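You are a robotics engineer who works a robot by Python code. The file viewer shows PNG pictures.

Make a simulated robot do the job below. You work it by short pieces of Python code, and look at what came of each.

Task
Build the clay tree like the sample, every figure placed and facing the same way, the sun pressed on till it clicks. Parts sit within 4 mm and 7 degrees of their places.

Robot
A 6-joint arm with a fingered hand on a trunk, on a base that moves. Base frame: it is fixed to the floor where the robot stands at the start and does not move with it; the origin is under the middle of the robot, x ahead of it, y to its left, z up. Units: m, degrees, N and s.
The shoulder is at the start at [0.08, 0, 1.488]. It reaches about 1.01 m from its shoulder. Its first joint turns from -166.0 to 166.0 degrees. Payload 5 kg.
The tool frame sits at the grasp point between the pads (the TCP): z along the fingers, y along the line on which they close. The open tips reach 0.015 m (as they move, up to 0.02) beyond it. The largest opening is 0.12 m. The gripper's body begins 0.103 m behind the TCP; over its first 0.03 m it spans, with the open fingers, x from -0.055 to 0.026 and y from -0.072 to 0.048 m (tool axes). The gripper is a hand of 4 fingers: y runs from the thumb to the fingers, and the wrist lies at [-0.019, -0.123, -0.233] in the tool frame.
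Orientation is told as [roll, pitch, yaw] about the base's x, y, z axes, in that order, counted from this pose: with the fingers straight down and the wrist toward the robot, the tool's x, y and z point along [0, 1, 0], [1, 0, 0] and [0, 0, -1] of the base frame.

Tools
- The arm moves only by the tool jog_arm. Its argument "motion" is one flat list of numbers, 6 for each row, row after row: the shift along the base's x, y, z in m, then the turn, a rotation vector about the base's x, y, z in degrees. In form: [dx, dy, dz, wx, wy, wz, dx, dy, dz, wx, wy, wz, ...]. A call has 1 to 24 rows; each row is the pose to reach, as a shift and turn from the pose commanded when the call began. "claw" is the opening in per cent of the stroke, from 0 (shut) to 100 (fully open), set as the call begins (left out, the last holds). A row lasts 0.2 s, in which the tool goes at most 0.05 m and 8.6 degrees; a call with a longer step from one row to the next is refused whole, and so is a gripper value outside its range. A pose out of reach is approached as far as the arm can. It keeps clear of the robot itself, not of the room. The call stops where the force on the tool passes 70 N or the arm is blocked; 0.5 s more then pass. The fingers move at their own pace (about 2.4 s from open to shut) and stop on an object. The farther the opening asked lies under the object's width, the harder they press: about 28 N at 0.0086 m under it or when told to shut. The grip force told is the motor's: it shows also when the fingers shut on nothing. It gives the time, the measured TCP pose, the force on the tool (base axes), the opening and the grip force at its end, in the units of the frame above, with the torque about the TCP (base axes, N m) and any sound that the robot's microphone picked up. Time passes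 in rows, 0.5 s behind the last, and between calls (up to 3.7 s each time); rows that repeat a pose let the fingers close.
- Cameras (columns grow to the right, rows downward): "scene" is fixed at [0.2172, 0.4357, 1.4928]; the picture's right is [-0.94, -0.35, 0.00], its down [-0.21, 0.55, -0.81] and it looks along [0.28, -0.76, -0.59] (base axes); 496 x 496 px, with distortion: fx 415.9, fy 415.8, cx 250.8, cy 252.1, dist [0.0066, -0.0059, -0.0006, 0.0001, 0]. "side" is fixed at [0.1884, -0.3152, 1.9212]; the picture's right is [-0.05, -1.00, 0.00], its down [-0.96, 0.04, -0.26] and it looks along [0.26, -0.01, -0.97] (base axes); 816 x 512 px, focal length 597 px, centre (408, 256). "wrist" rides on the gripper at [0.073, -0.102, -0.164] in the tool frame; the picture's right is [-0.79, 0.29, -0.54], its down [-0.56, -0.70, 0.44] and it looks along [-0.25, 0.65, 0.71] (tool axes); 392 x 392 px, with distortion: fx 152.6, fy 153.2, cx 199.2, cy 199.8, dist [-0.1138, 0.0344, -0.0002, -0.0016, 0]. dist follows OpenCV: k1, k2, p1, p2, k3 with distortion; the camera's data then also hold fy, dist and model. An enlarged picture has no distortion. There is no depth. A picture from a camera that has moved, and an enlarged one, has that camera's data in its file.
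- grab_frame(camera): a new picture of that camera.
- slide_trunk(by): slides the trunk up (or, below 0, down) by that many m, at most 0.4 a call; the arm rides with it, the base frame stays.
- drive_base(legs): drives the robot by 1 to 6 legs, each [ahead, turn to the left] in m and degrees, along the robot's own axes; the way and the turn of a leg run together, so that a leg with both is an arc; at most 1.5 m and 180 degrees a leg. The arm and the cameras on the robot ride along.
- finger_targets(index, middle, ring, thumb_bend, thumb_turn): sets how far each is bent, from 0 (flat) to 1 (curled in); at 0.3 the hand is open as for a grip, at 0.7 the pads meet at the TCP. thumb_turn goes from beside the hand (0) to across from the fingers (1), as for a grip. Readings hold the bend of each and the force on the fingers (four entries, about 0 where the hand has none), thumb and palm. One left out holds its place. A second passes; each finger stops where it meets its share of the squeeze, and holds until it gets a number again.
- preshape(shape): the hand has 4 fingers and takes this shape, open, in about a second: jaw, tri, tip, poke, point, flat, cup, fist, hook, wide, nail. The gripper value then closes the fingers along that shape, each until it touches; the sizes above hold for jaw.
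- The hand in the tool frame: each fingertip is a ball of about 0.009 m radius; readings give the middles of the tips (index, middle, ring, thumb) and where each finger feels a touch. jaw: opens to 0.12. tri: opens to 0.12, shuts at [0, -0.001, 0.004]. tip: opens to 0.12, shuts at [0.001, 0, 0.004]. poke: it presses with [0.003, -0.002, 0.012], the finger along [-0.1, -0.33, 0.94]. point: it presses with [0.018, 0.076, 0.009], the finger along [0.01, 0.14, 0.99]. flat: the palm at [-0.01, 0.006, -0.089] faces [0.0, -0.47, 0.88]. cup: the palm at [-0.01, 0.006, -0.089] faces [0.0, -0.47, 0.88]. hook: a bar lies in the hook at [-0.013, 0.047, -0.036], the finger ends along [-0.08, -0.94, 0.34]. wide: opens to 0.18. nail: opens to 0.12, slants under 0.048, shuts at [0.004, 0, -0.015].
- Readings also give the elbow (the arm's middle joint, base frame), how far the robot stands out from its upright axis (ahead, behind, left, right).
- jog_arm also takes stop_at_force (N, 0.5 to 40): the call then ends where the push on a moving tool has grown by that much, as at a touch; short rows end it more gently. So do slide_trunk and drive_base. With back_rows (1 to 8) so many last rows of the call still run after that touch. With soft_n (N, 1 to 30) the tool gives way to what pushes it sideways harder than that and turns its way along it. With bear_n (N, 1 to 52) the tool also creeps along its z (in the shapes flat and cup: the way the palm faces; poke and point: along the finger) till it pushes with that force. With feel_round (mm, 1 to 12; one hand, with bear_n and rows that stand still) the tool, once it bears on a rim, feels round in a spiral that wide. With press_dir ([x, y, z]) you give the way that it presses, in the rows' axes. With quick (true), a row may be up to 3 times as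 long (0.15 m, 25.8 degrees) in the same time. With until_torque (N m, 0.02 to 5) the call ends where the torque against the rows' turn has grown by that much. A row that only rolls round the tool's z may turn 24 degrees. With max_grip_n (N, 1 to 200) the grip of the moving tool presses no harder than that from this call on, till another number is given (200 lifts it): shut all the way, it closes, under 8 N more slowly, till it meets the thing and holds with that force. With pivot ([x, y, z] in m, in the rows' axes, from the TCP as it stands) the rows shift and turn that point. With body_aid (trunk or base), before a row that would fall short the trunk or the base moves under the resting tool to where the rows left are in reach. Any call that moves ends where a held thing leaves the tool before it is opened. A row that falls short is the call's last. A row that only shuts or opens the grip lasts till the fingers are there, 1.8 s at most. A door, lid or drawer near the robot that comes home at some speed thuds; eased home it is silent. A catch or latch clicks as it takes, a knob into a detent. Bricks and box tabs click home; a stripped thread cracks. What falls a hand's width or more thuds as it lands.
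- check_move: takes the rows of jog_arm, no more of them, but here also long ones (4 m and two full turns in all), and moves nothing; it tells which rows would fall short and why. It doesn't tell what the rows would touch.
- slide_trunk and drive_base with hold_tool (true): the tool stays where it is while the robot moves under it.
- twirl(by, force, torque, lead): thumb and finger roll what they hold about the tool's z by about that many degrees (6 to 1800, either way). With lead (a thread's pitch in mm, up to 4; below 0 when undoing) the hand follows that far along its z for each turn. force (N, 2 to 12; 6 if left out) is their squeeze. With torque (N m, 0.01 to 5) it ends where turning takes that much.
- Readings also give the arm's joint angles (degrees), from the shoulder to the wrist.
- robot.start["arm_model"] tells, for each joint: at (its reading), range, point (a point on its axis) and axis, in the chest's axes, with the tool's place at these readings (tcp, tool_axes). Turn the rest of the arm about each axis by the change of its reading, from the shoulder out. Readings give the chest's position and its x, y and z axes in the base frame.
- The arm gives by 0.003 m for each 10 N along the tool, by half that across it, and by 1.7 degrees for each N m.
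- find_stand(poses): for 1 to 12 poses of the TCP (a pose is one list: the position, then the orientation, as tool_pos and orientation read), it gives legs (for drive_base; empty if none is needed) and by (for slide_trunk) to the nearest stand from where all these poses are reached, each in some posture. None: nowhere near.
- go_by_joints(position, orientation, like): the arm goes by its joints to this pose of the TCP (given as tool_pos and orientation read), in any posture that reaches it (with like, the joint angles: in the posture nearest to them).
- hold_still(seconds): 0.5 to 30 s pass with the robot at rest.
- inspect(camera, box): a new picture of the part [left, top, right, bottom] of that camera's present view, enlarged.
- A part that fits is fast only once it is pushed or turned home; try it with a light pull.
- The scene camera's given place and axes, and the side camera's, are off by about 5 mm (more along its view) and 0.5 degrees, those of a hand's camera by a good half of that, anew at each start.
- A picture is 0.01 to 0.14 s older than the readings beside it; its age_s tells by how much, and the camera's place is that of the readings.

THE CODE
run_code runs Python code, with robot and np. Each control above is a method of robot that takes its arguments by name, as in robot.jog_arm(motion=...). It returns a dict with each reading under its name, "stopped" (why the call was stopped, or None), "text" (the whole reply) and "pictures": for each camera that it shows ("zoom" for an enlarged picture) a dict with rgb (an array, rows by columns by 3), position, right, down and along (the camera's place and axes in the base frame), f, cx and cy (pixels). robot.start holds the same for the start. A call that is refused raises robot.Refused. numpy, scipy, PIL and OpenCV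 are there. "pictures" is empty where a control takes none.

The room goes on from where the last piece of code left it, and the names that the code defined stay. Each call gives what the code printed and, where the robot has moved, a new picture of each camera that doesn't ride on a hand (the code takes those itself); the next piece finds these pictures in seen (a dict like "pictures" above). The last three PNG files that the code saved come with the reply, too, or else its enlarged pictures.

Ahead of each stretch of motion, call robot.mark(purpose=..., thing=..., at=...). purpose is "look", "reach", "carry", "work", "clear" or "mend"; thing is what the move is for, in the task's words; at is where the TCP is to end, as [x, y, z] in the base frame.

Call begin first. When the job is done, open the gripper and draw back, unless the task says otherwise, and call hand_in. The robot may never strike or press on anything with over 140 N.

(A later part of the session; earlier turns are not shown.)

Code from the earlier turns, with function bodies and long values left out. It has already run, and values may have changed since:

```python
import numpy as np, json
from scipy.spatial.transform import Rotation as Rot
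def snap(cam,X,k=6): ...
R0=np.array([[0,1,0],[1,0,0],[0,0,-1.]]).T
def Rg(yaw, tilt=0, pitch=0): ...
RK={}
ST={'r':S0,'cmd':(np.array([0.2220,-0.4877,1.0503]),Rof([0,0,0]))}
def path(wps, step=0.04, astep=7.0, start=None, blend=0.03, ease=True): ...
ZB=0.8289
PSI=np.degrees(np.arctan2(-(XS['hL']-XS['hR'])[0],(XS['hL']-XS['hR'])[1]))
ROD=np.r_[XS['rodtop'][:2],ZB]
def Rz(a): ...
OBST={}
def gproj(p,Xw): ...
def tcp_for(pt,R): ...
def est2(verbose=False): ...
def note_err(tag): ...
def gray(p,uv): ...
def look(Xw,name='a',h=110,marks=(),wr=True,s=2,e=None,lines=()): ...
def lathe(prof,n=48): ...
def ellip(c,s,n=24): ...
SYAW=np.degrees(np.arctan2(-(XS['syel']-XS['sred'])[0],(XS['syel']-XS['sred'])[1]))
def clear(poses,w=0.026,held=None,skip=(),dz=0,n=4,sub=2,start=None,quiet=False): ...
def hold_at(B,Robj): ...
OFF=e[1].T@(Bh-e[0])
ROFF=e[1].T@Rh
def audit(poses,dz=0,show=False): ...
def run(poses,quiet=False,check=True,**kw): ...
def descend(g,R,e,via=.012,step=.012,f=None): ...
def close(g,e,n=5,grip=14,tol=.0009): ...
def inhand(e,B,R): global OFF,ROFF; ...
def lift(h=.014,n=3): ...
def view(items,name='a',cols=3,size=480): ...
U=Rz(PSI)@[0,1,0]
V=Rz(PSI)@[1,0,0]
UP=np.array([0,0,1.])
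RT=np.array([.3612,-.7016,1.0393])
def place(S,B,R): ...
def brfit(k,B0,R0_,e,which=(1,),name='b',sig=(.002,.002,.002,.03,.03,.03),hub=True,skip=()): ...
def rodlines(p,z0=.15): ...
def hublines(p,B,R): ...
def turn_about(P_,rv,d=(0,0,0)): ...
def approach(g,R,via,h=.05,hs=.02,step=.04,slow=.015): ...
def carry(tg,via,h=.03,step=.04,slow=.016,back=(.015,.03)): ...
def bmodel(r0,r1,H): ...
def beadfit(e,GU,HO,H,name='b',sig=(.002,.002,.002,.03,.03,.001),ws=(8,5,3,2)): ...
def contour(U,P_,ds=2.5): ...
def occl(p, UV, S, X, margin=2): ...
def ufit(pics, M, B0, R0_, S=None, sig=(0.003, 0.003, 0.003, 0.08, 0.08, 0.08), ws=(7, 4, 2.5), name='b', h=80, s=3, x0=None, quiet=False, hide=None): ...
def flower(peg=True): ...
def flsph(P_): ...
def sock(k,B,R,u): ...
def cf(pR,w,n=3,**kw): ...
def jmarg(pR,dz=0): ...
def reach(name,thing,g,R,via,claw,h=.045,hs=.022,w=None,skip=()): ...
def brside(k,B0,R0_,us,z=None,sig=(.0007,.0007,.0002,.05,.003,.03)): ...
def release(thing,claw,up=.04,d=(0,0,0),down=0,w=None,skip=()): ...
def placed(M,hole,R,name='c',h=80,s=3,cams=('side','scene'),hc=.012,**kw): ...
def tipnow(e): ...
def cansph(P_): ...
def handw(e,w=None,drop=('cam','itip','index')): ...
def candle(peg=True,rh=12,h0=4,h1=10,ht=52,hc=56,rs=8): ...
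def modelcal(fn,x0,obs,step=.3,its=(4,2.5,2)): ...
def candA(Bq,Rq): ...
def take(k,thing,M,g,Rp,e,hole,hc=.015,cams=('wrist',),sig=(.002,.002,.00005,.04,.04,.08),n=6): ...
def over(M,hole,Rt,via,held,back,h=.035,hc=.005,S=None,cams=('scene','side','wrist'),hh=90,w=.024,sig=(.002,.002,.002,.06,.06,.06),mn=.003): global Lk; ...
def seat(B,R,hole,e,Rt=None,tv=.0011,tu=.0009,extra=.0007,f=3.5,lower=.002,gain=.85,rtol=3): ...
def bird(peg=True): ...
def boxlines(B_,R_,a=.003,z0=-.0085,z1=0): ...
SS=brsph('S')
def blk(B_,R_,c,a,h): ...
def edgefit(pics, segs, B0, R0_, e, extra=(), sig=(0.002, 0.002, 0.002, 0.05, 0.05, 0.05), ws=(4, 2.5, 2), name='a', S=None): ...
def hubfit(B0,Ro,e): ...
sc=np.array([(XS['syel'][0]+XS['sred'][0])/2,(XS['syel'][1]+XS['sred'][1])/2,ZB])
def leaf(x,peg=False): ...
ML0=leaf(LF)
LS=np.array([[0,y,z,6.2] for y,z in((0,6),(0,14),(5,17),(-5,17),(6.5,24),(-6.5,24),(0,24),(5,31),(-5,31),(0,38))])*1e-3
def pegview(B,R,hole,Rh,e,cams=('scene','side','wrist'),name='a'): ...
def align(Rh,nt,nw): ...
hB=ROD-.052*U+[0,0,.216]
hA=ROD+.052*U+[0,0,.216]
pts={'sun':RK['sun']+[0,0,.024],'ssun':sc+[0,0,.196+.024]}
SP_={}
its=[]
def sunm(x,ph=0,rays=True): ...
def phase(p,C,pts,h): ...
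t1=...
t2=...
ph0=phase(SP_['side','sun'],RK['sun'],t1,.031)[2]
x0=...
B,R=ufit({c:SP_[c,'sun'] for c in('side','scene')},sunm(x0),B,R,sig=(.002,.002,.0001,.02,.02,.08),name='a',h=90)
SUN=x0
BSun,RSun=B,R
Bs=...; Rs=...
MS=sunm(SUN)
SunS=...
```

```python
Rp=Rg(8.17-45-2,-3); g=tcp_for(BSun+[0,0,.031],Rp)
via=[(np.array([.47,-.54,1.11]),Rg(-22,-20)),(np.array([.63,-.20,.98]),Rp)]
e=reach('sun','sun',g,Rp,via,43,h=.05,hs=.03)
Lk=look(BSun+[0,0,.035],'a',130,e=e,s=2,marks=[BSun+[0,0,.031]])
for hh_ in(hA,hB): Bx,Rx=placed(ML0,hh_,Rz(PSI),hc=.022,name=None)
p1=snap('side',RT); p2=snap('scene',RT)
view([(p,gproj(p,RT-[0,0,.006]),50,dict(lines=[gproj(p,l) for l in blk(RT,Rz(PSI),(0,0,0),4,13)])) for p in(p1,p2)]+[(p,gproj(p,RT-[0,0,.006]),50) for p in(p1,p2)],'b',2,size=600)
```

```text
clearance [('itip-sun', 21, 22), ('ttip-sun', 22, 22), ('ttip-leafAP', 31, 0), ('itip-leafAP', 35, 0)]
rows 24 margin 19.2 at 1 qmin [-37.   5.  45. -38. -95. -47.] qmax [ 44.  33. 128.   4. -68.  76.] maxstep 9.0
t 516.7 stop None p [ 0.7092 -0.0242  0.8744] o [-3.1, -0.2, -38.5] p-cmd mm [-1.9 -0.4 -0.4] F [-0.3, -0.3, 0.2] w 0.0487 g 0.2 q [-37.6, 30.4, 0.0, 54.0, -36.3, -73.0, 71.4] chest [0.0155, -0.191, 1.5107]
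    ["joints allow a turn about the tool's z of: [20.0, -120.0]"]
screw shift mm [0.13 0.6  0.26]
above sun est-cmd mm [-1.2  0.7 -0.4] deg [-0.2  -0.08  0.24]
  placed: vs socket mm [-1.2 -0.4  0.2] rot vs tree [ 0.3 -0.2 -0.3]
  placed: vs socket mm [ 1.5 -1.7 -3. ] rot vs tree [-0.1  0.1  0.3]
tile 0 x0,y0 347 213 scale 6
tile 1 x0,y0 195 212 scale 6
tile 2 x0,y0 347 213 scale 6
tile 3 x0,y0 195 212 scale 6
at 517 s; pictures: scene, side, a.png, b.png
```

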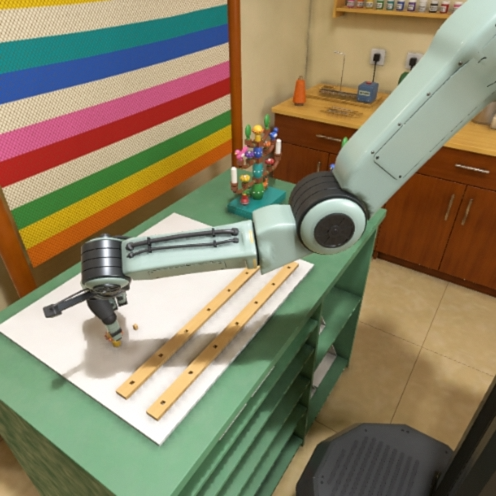

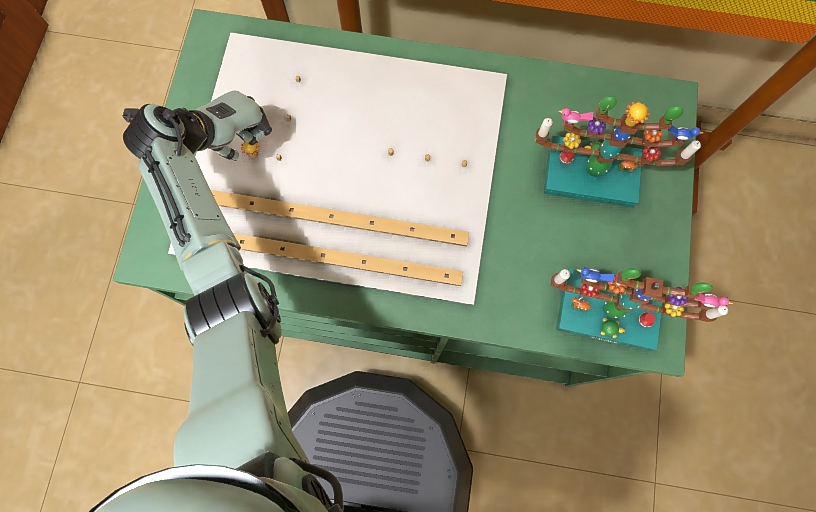

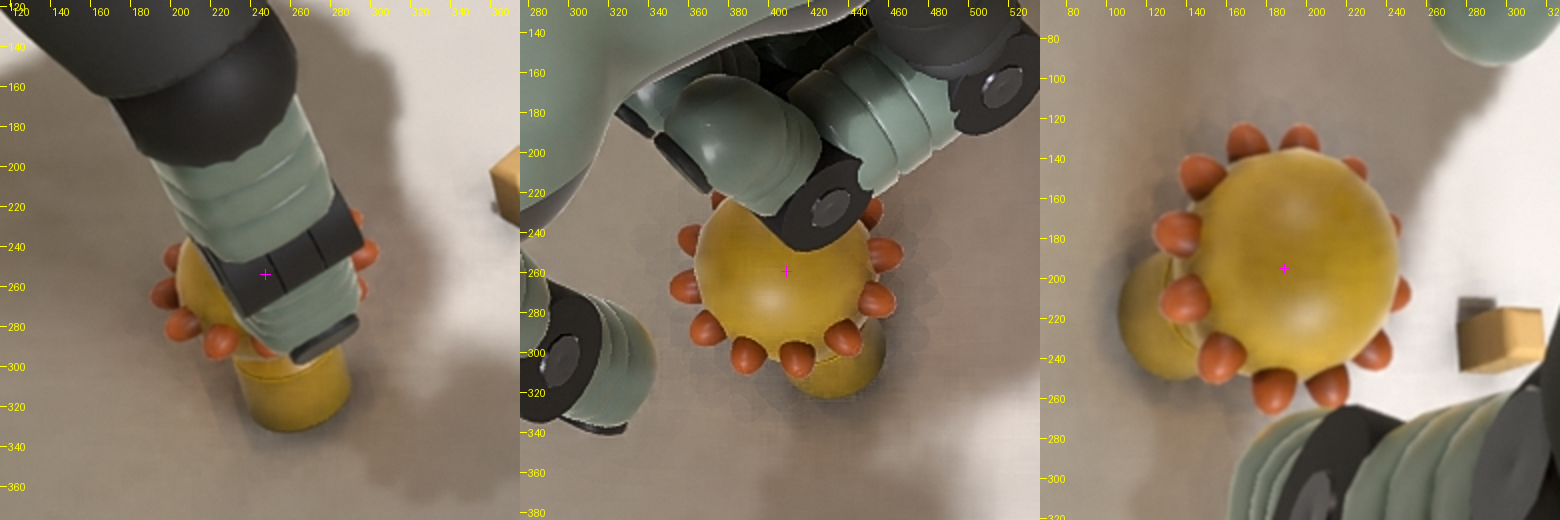

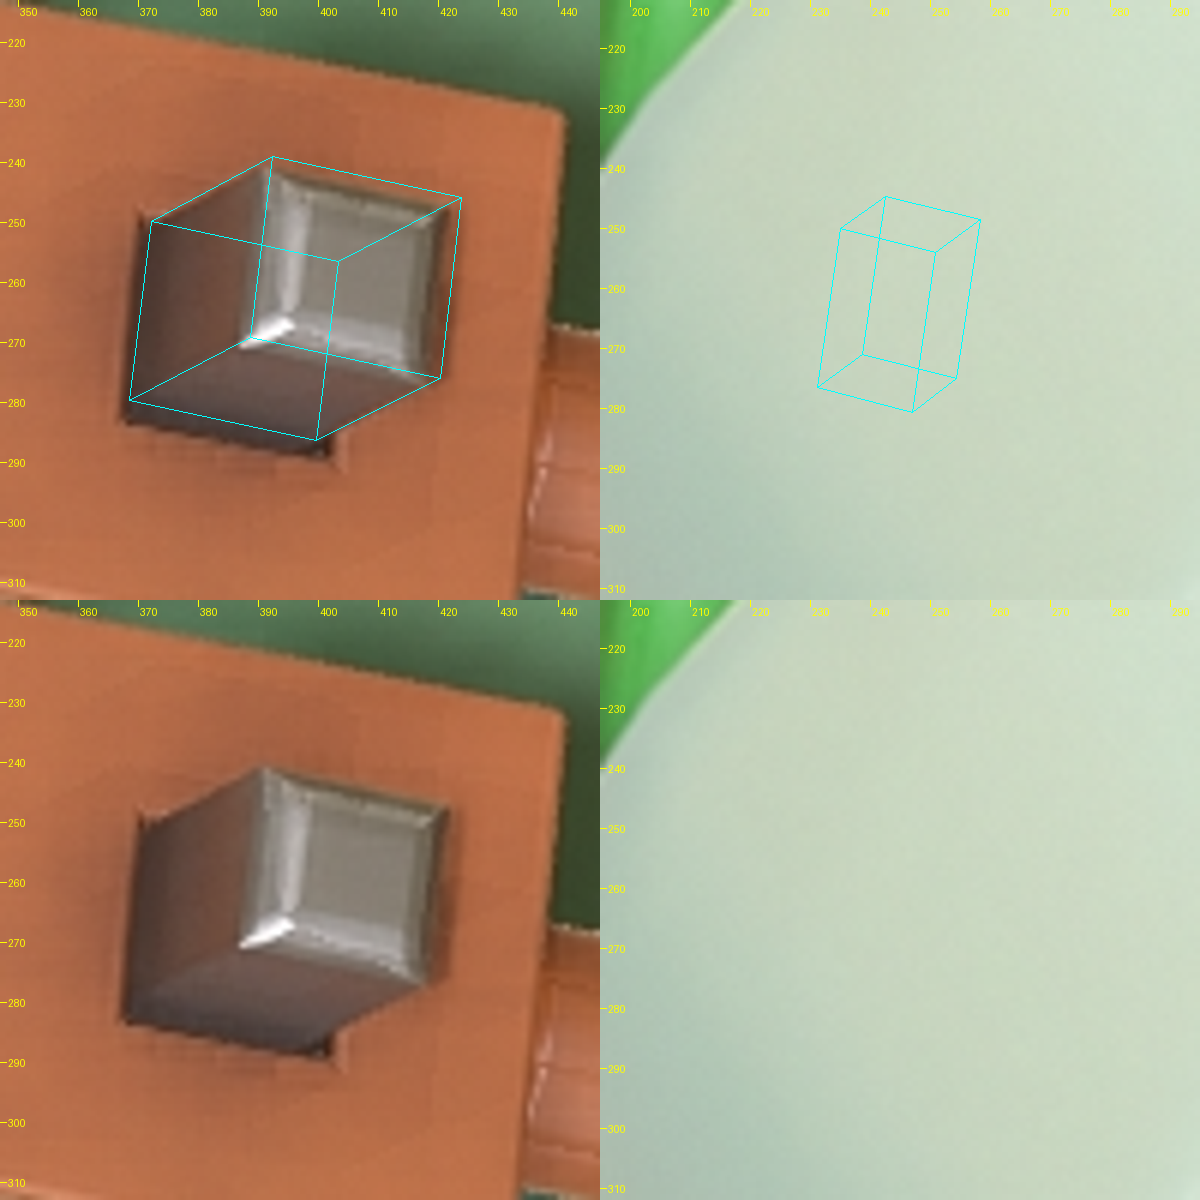

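```python
e=descend(g,Rp,e); e=close(g,e,n=6)
Lk=look(BSun+[0,0,.025],'a',130,e=e,s=2)
B,R=ufit(Lk,MS,BSun,RSun,S=handw(e),sig=(.002,.002,.0005,.05,.05,.1),name='b',h=110); print(Rot.from_matrix(R).as_euler('xyz',degrees=True))
inhand(e,B,R); print('ball centre in tool',(OFF+ROFF@[0,0,.031])*1e3)
```

```text
screw shift mm [-0.13  0.61  0.12]
at grasp est-cmd mm [-1.1  0.2  1. ] deg [-0.24 -0.09  0.26]
t 519.5 stop None p [ 0.7113 -0.0243  0.8444] o [-3.1, -0.2, -38.5] p-cmd mm [-0.8 -0.3  0.5] F [-0.2, 0.5, 0.6] w 0.0212 g 13.8 q [-37.4, 32.5, 0.0, 45.1, -37.8, -67.5, 75.6] chest [0.0156, -0.1908, 1.5107]
    ['mean force: [-0.01, -0.05, 0.38]', 'touch: [[0.0016, 0.0106, 0.0036], -, -, [0.0006, -0.0173, 0.0029]]', "joints allow a turn about the tool's z of: [10.0, -110.0]"]
[0.0023, 0.016, 0.0053] [-0.0006, -0.0238, 0.0032] [12.4, 0.0, 0.0, 0.0, 12.5, 0.1]
shift mm [0.39 0.12 1.24] rot [-3.5 -4.8  3.7] res [(98, 0.2, 0.7), (39, 0.1, 0.3), (134, 0.3, 0.7)]
[-4.1913 -4.1304 11.9859]
ball centre in tool [ 0.5191 -3.8013  2.56  ]
at 520 s; pictures: scene, side, a.png, b.png
```

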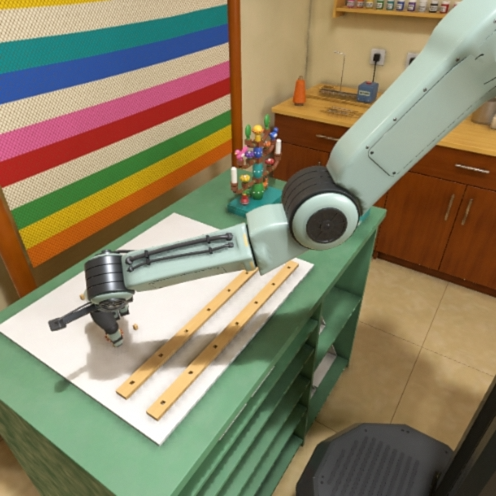

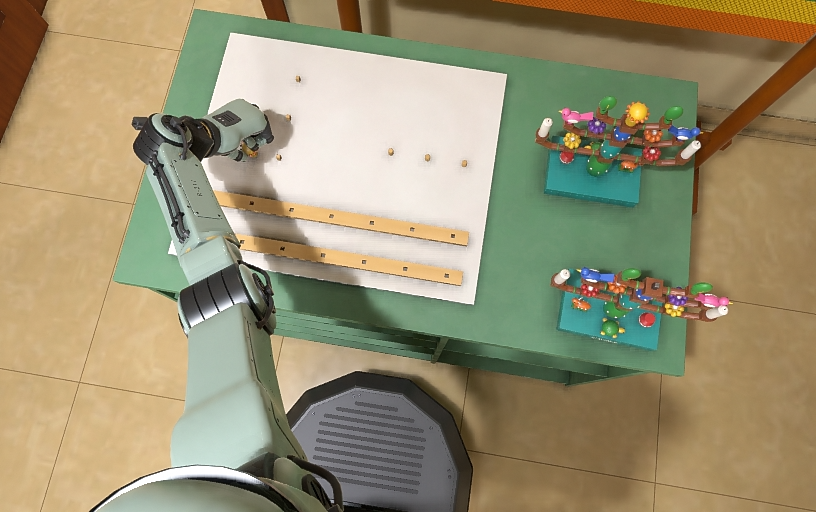

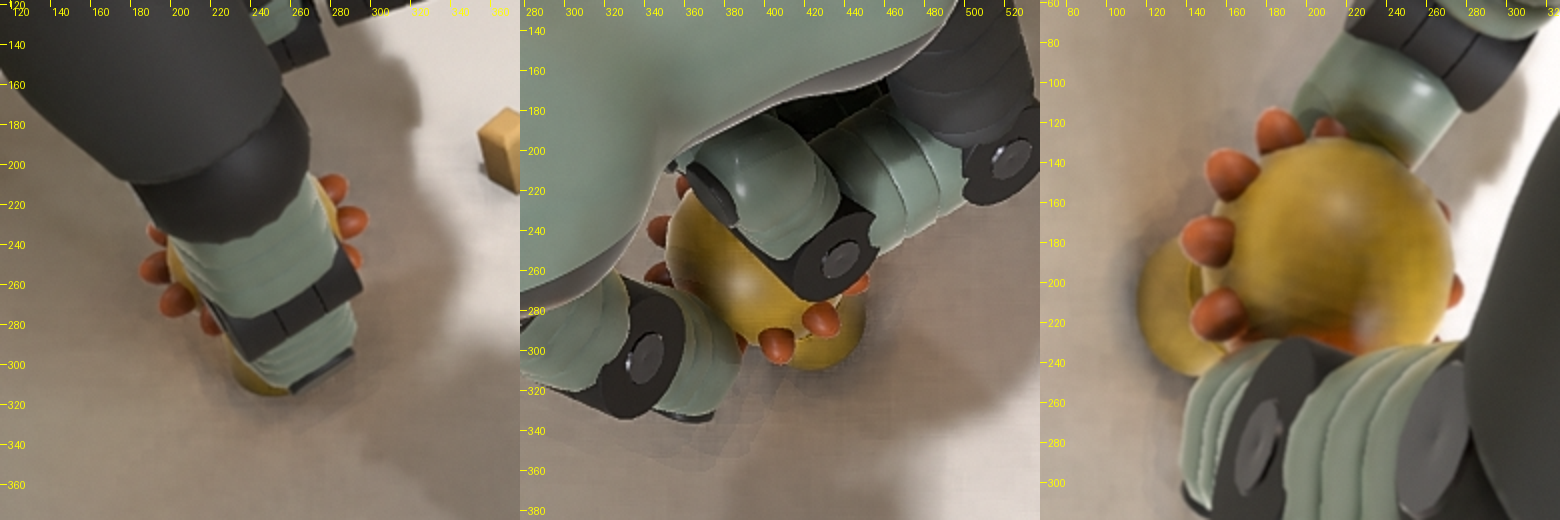

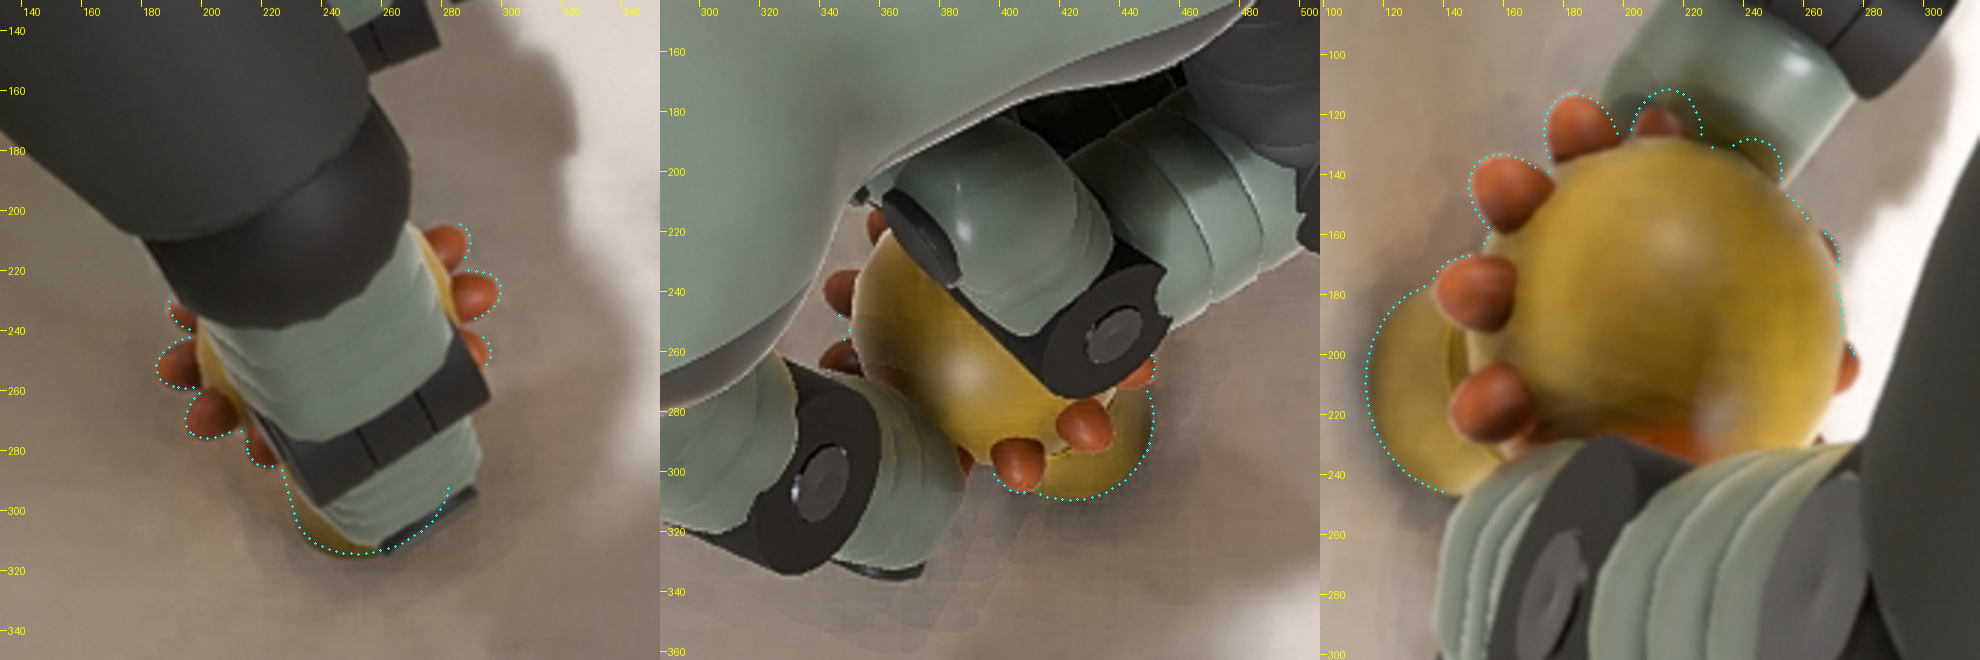

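```python
del OBST['sun']
robot.mark(purpose='carry',thing='sun',at=list(map(float,ROD+[0,0,.25])))
lift(.024,4); e=est2(); B0=e[0]+e[1]@OFF; Ro=e[1]@ROFF
Lk=look(B0+[0,0,.012],'a',130,e=e,s=2,marks=[BSun])
B,R=ufit(Lk,MS,B0,Ro,S=handw(e),sig=(.002,.002,.002,.05,.05,.1),name='b',h=110); print(Rot.from_matrix(R).as_euler('xyz',degrees=True)); print(ST['r']['touch'])
```

```text
grip 13.7 0.0211 [12.9, 0.0, 0.1, 0.0, 12.9, 0.0]
shift mm [ 0.08 -0.3  -0.1 ] rot [0.  0.3 0.6] res [(104, -0.0, 0.6), (44, 0.3, 0.4), (138, 0.6, 0.8)]
[-4.0383 -3.7755 12.4364]
[[0.0022, 0.0114, 0.0036], None, None, [0.0002, -0.0167, 0.0039]]
at 521 s; pictures: scene, side, a.png, b.png
```

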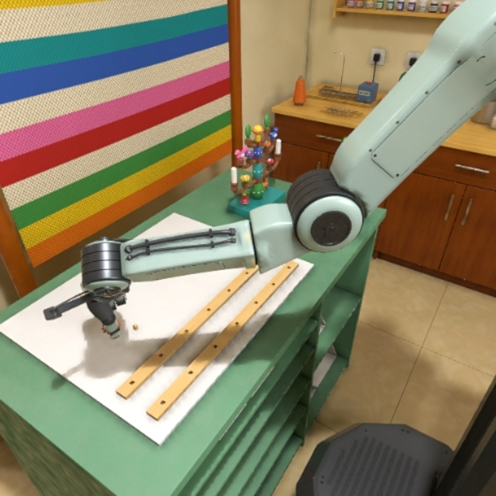

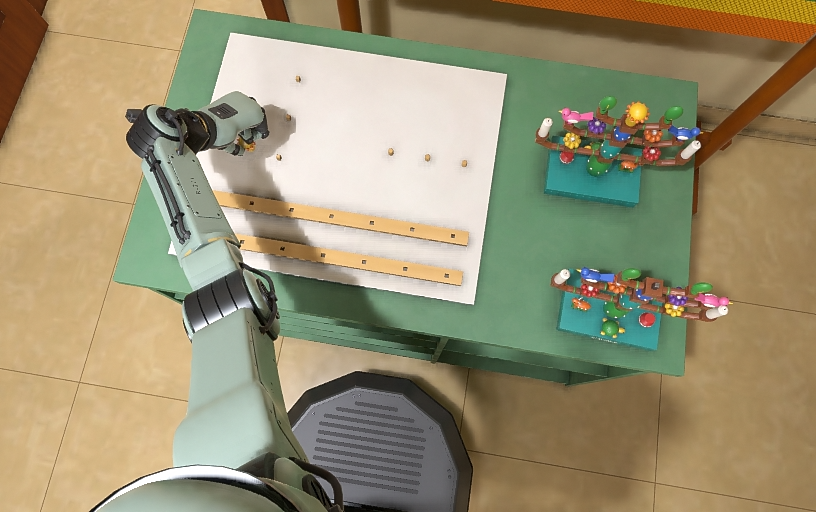

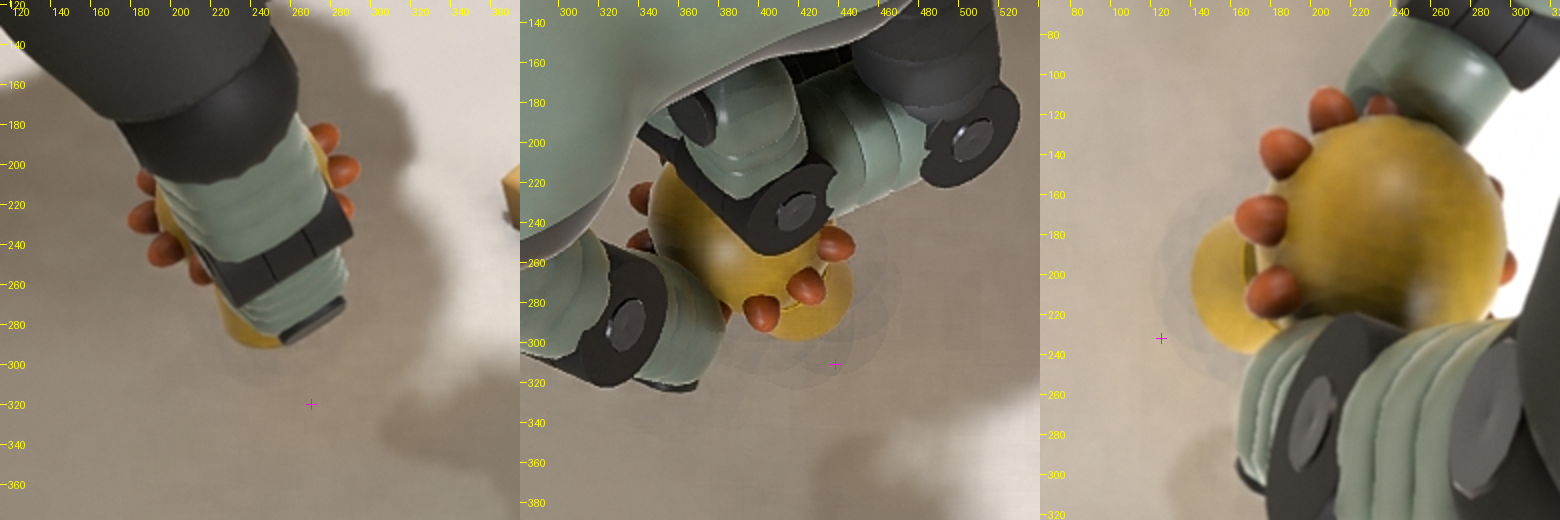

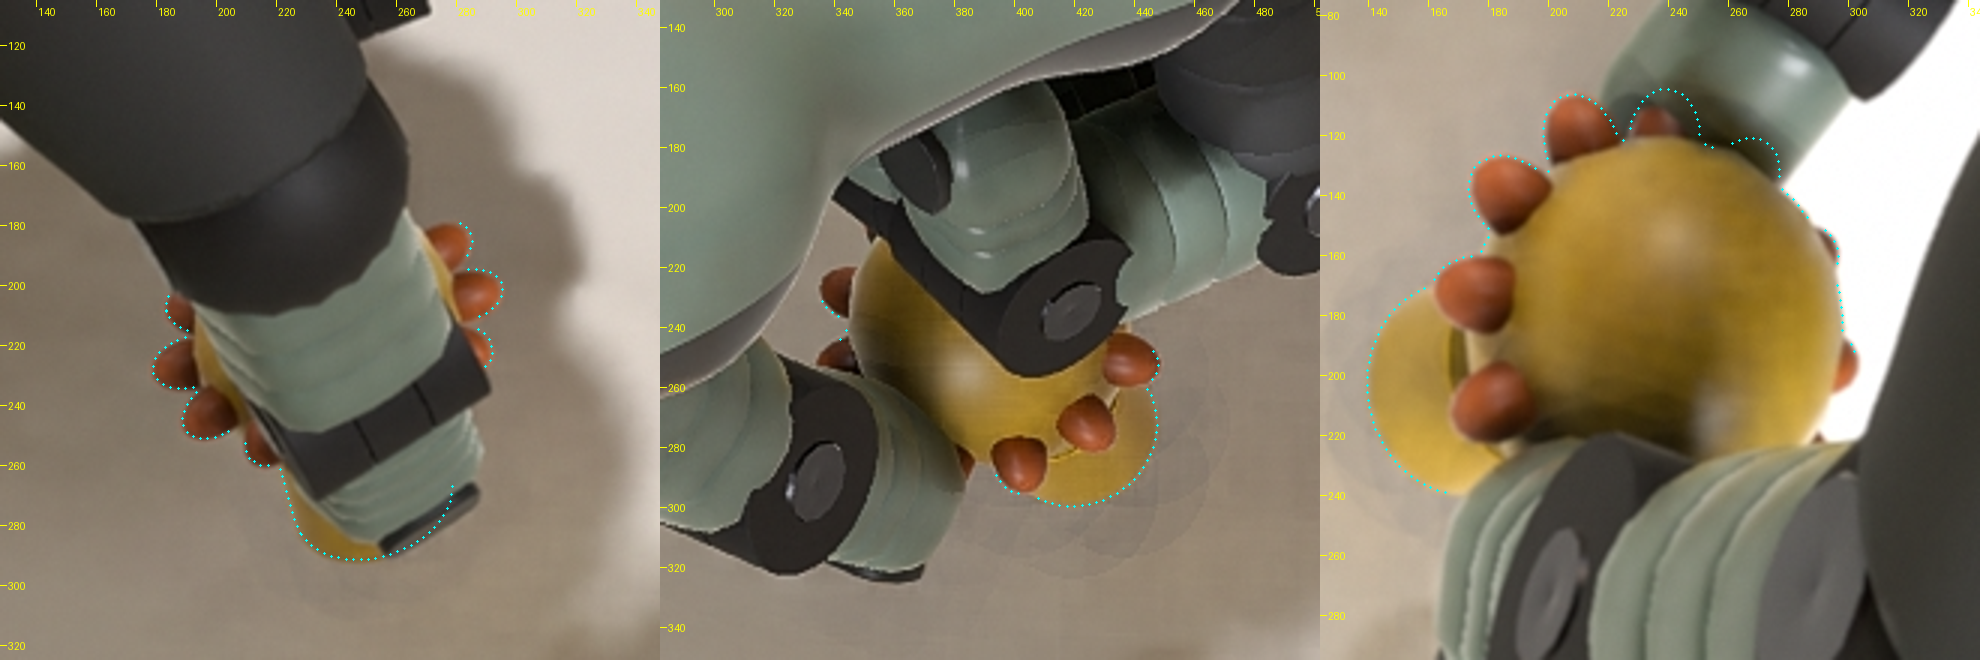

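```python
inhand(e,B,R); heldU=place(SunS,OFF,ROFF); Rt=Rz(PSI+30)
tg=hold_at(RT+[0,0,.006],Rt); print(tg[0],Rot.from_matrix(tg[1]@R0.T).as_euler('xyz',degrees=True),jmarg(tg))
fin=hold_at(ROD+[0,0,.196],Rt); print(cf(fin,.022,4),'|',cf(fin,.045,4))
c0,Rc=ST['cmd']
via=[(c0+[-.01,-.02,.05],Rc),(np.array([.58,-.38,1.05]),Rc),(np.array([.47,-.64,1.115]),tg[1])]
ps=path(via+[(tg[0]+.03*V+[0,0,.025],tg[1])],step=.04,blend=.03,ease=False); ps+=path([(tg[0]+[0,0,.012],tg[1]),tg],start=ps[-1],step=.016,blend=.01,ease=False)+[tg]
assert clear(ps,.022,held=heldU,n=6)>.003 and audit(ps)
run(ps); e=note_err('sun over rod'); B0=e[0]+e[1]@OFF; Ro=e[1]@ROFF
def sunfit(e,B0,Ro,sig=(.002,.002,.002,.05,.05,.06),name='b'):
    global Lk
    Lk=look(B0+[0,0,.016],'a',130,e=e,s=2,marks=[RT])
    S=np.r_[handw(e,drop=('cam',)),OBST['leafAP']]
    B,R=ufit(Lk,MS,B0,Ro,S=handw(e),sig=sig,name=name,h=120)
    print('stem bottom - rod top (v,u,z)',((B-RT)@np.c_[V,U,UP]*1e3).round(2),'rot (v,u,z)',Rot.from_matrix(Rz(-PSI)@R@Rz(-30)).as_euler('xyz',degrees=True).round(1)); return B,R
B,R=sunfit(e,B0,Ro)
```

```text
[ 0.364  -0.704   1.0786] [ -3.5067   5.377  -36.1589] 17
curl-leafBP 9 ttip-rod 14 itip-rod 14 itip-SP 19 | curl-leafBP 9 ttip-rod 22 itip-rod 23 itip-SP 23
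clearance [('held-rod', 4, 23), ('held-SP', 19, 23), ('held-leafBP', 21, 23), ('held-leafAP', 21, 23), ('curl-leafBP', 26, 23), ('ttip-leafAP', 27, 19)]
rows 25 margin 13.6 at 17 qmin [ -36.    9.   64.  -35. -101.  -27.] qmax [ 56.  27. 119.  13. -78.  66.] maxstep 10.0
t 526.8 stop None p [ 0.3674 -0.7013  1.0782] o [-3.6, 5.3, -36.3] p-cmd mm [ 3.4  2.7 -0.4] F [0.0, 0.0, -0.1] w 0.021 g 13.8 q [55.8, 21.4, 0.0, 106.1, 13.2, -97.9, -26.8] chest [0.0179, -0.19, 1.5104]
    ['touch: [[0.0021, 0.0115, 0.0044], -, -, [0.0008, -0.0168, 0.0039]]', "joints allow a turn about the tool's z of: [100.0, -50.0]"]
screw shift mm [-0.39 -0.26  0.05]
sun over rod est-cmd mm [2.  1.8 0. ] deg [-0.14 -0.03 -0.13]
shift mm [ 0.79  0.19 -0.63] rot [ 0.4  0.2 -2.1] res [(91, -0.0, 0.4), (97, 0.0, 0.6), (138, -0.0, 0.3)]
stem bottom - rod top (v,u,z) [2.23 2.64 5.38] rot (v,u,z) [ 0.2  0.2 -2.2]
at 527 s; pictures: scene, side, a.png
```

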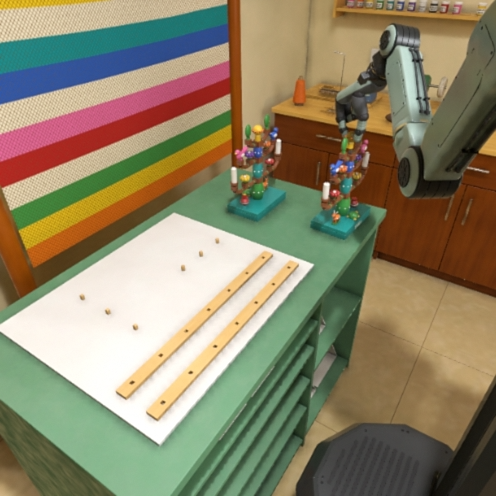

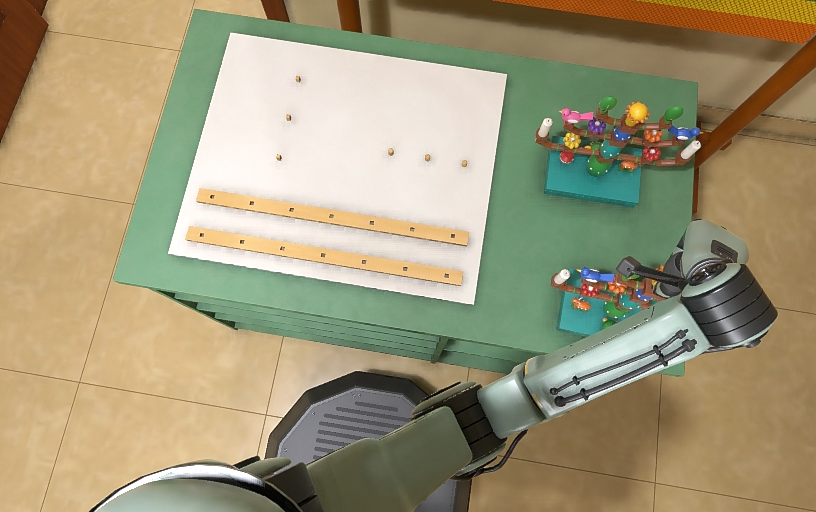

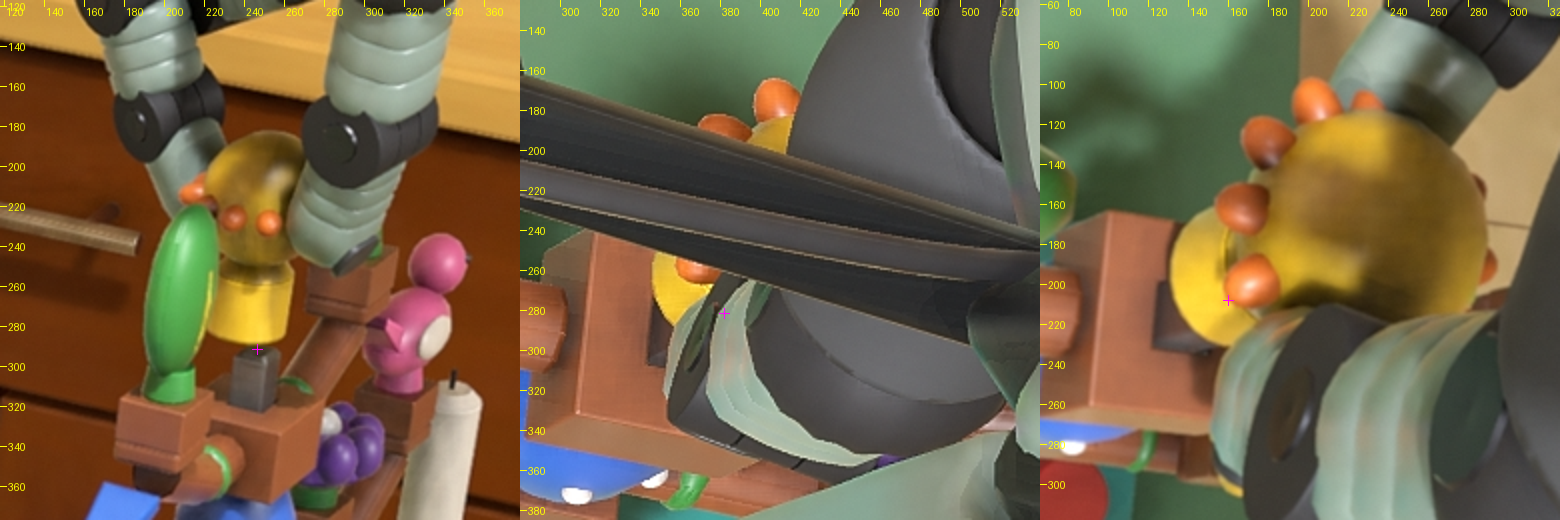

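```python
def ring(B,R,r,h): t=np.linspace(0,2*np.pi,33); return B+np.c_[r*np.cos(t),r*np.sin(t),np.full(33,h)]@R.T
def sunview(B,R,name='a'):
    its=[]
    for cam in('scene','side','wrist'):
        p=Lk[cam]; L=[ring(B,R,.00895,0),ring(B,R,.00895,.014)]+blk(RT,Rz(PSI),(0,0,0),4,13)+blk(ROD+[0,0,.196],Rz(PSI),(0,0,0),12.75,0)[:1]
        its.append((p,gproj(p,RT+[0,0,.004]),{'scene':50,'side':70,'wrist':70}[cam],dict(lines=[gproj(p,l) for l in L])))
    view(its,name,3,size=600)
sunview(B,R)
```

```text
tile 0 x0,y0 198 233 scale 6
tile 1 x0,y0 319 208 scale 4
tile 2 x0,y0 97 136 scale 4
at 527 s; pictures: a.png
```

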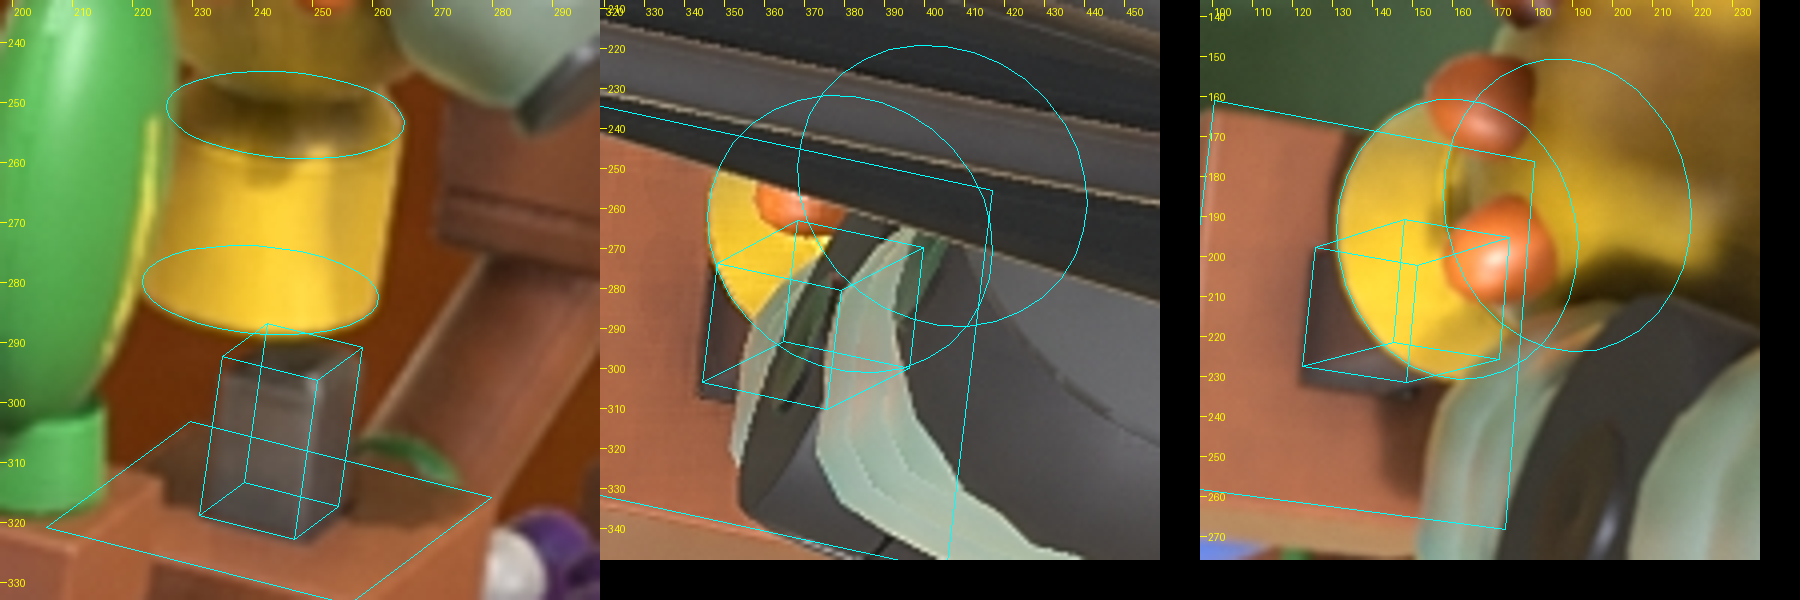

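View b.png

```text
The path b.png is not an absolute path, it should start with `/`. Maybe you meant /b.png?
```

```python
inhand(e,B,R); ST['cmd']=e
d=RT-B; tg=hold_at(RT+[0,0,.0038]-.1*np.r_[d[:2],0],Rt)
run([tg,tg],quiet=True); e=note_err('trim'); B0=e[0]+e[1]@OFF; Ro=e[1]@ROFF; print((B0-RT)@np.c_[V,U,UP]*1e3)
B,R=sunfit(e,B0,Ro,sig=(.0015,.0015,.0015,.02,.02,.04),name=None); sunview(B,R,'c')
```

```text
screw shift mm [ 0.22  0.2  -0.06]
trim est-cmd mm [ 0.4 -1.6 -1.1] deg [0.29 0.17 0.43]
[ 0.8864 -1.0617  2.6693]
shift mm [0.1  0.47 0.61] rot [-0.2 -0.5 -0.1] res [(90, -0.1, 0.3), (102, -0.1, 0.3), (140, 0.1, 0.3)]
stem bottom - rod top (v,u,z) [ 0.86 -0.58  3.28] rot (v,u,z) [ 0.1 -0.3  0.3]
tile 0 x0,y0 192 227 scale 6
tile 1 x0,y0 307 202 scale 4
tile 2 x0,y0 97 133 scale 4
at 527 s; pictures: scene, side, a.png, c.png
```

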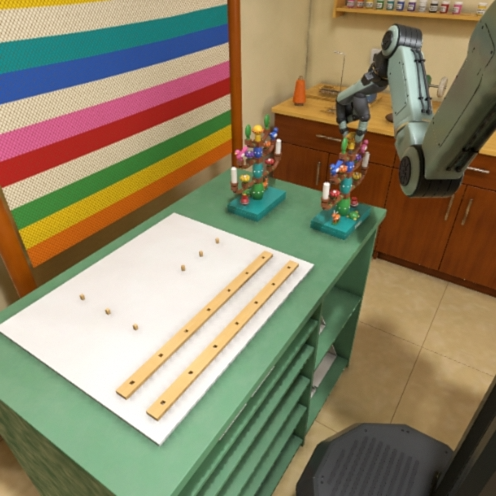

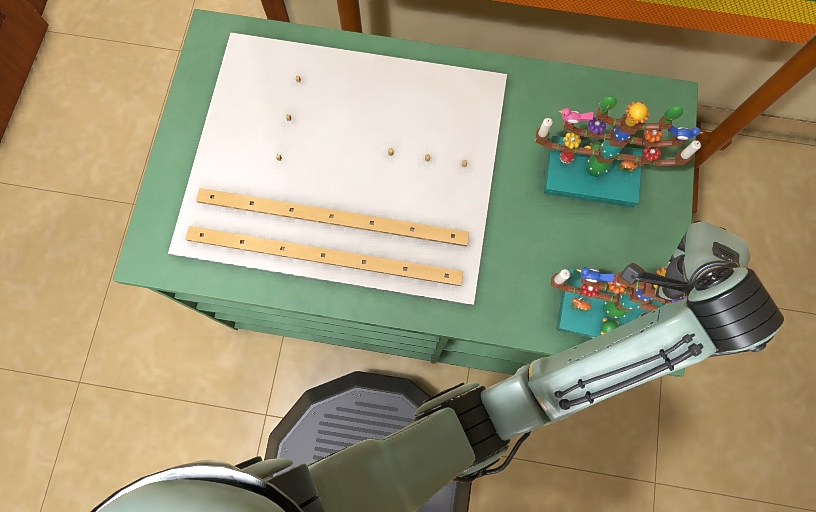

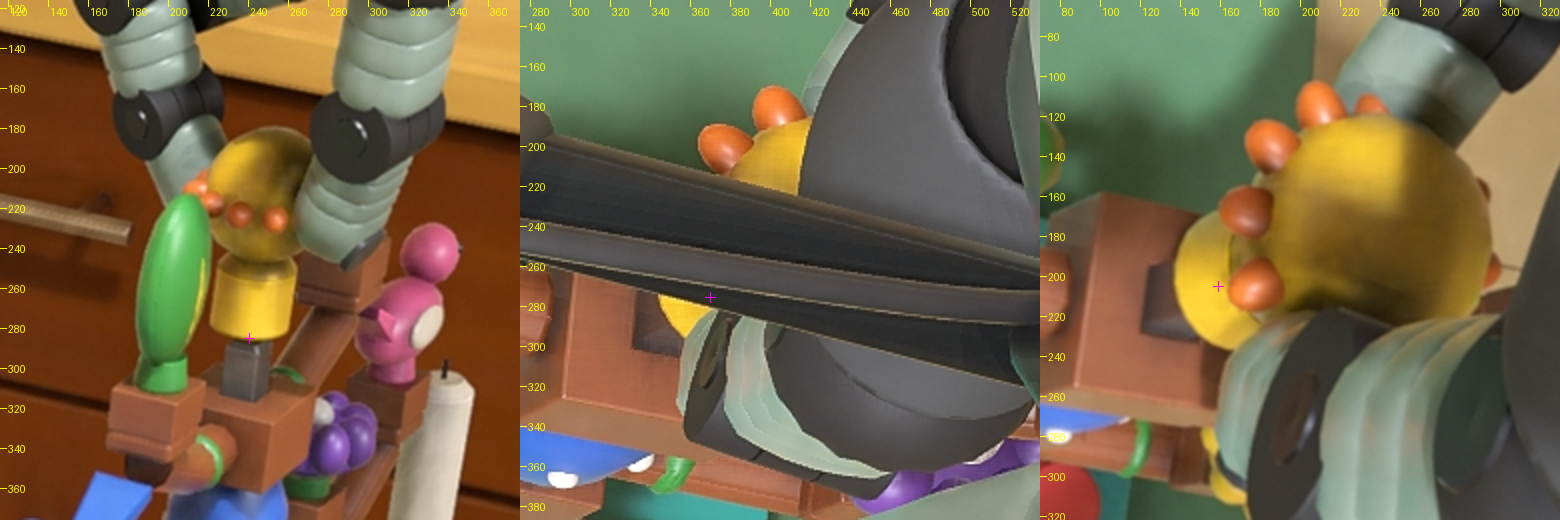

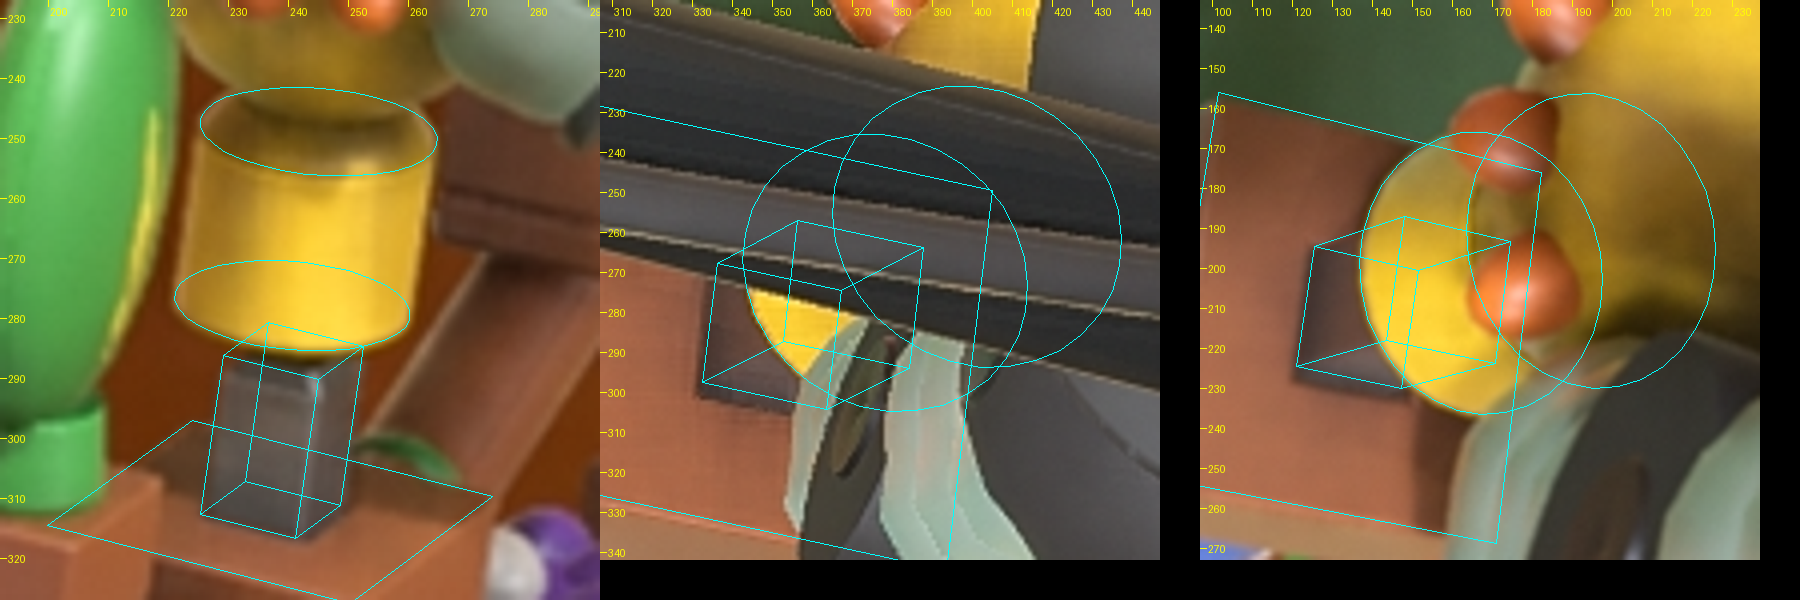

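```python
inhand(e,B,R); ST['cmd']=e
d=RT-B; tg=(e[0]+.65*np.r_[d[:2],0]-[0,0,.0005],e[1])
run([tg,tg],quiet=True); e=note_err('trim'); B0=e[0]+e[1]@OFF; Ro=e[1]@ROFF; print((B0-RT)@np.c_[V,U,UP]*1e3)
B,R=sunfit(e,B0,Ro,sig=(.001,.001,.001,.01,.01,.02),name=None)
```

```text
screw shift mm [ 0.17  0.25 -0.1 ]
trim est-cmd mm [ 0.7 -0.6  0.7] deg [-0.03 -0.04 -0.1 ]
[ 1.1071 -0.5736  3.5178]
shift mm [-0.14 -0.12 -0.19] rot [-0.2  0.2 -0.4] res [(91, -0.2, 0.4), (101, -0.2, 0.4), (140, -0.0, 0.3)]
stem bottom - rod top (v,u,z) [ 1.   -0.72  3.32] rot (v,u,z) [-0.1 -0.2 -0.2]
at 528 s; pictures: scene, side, a.png
```

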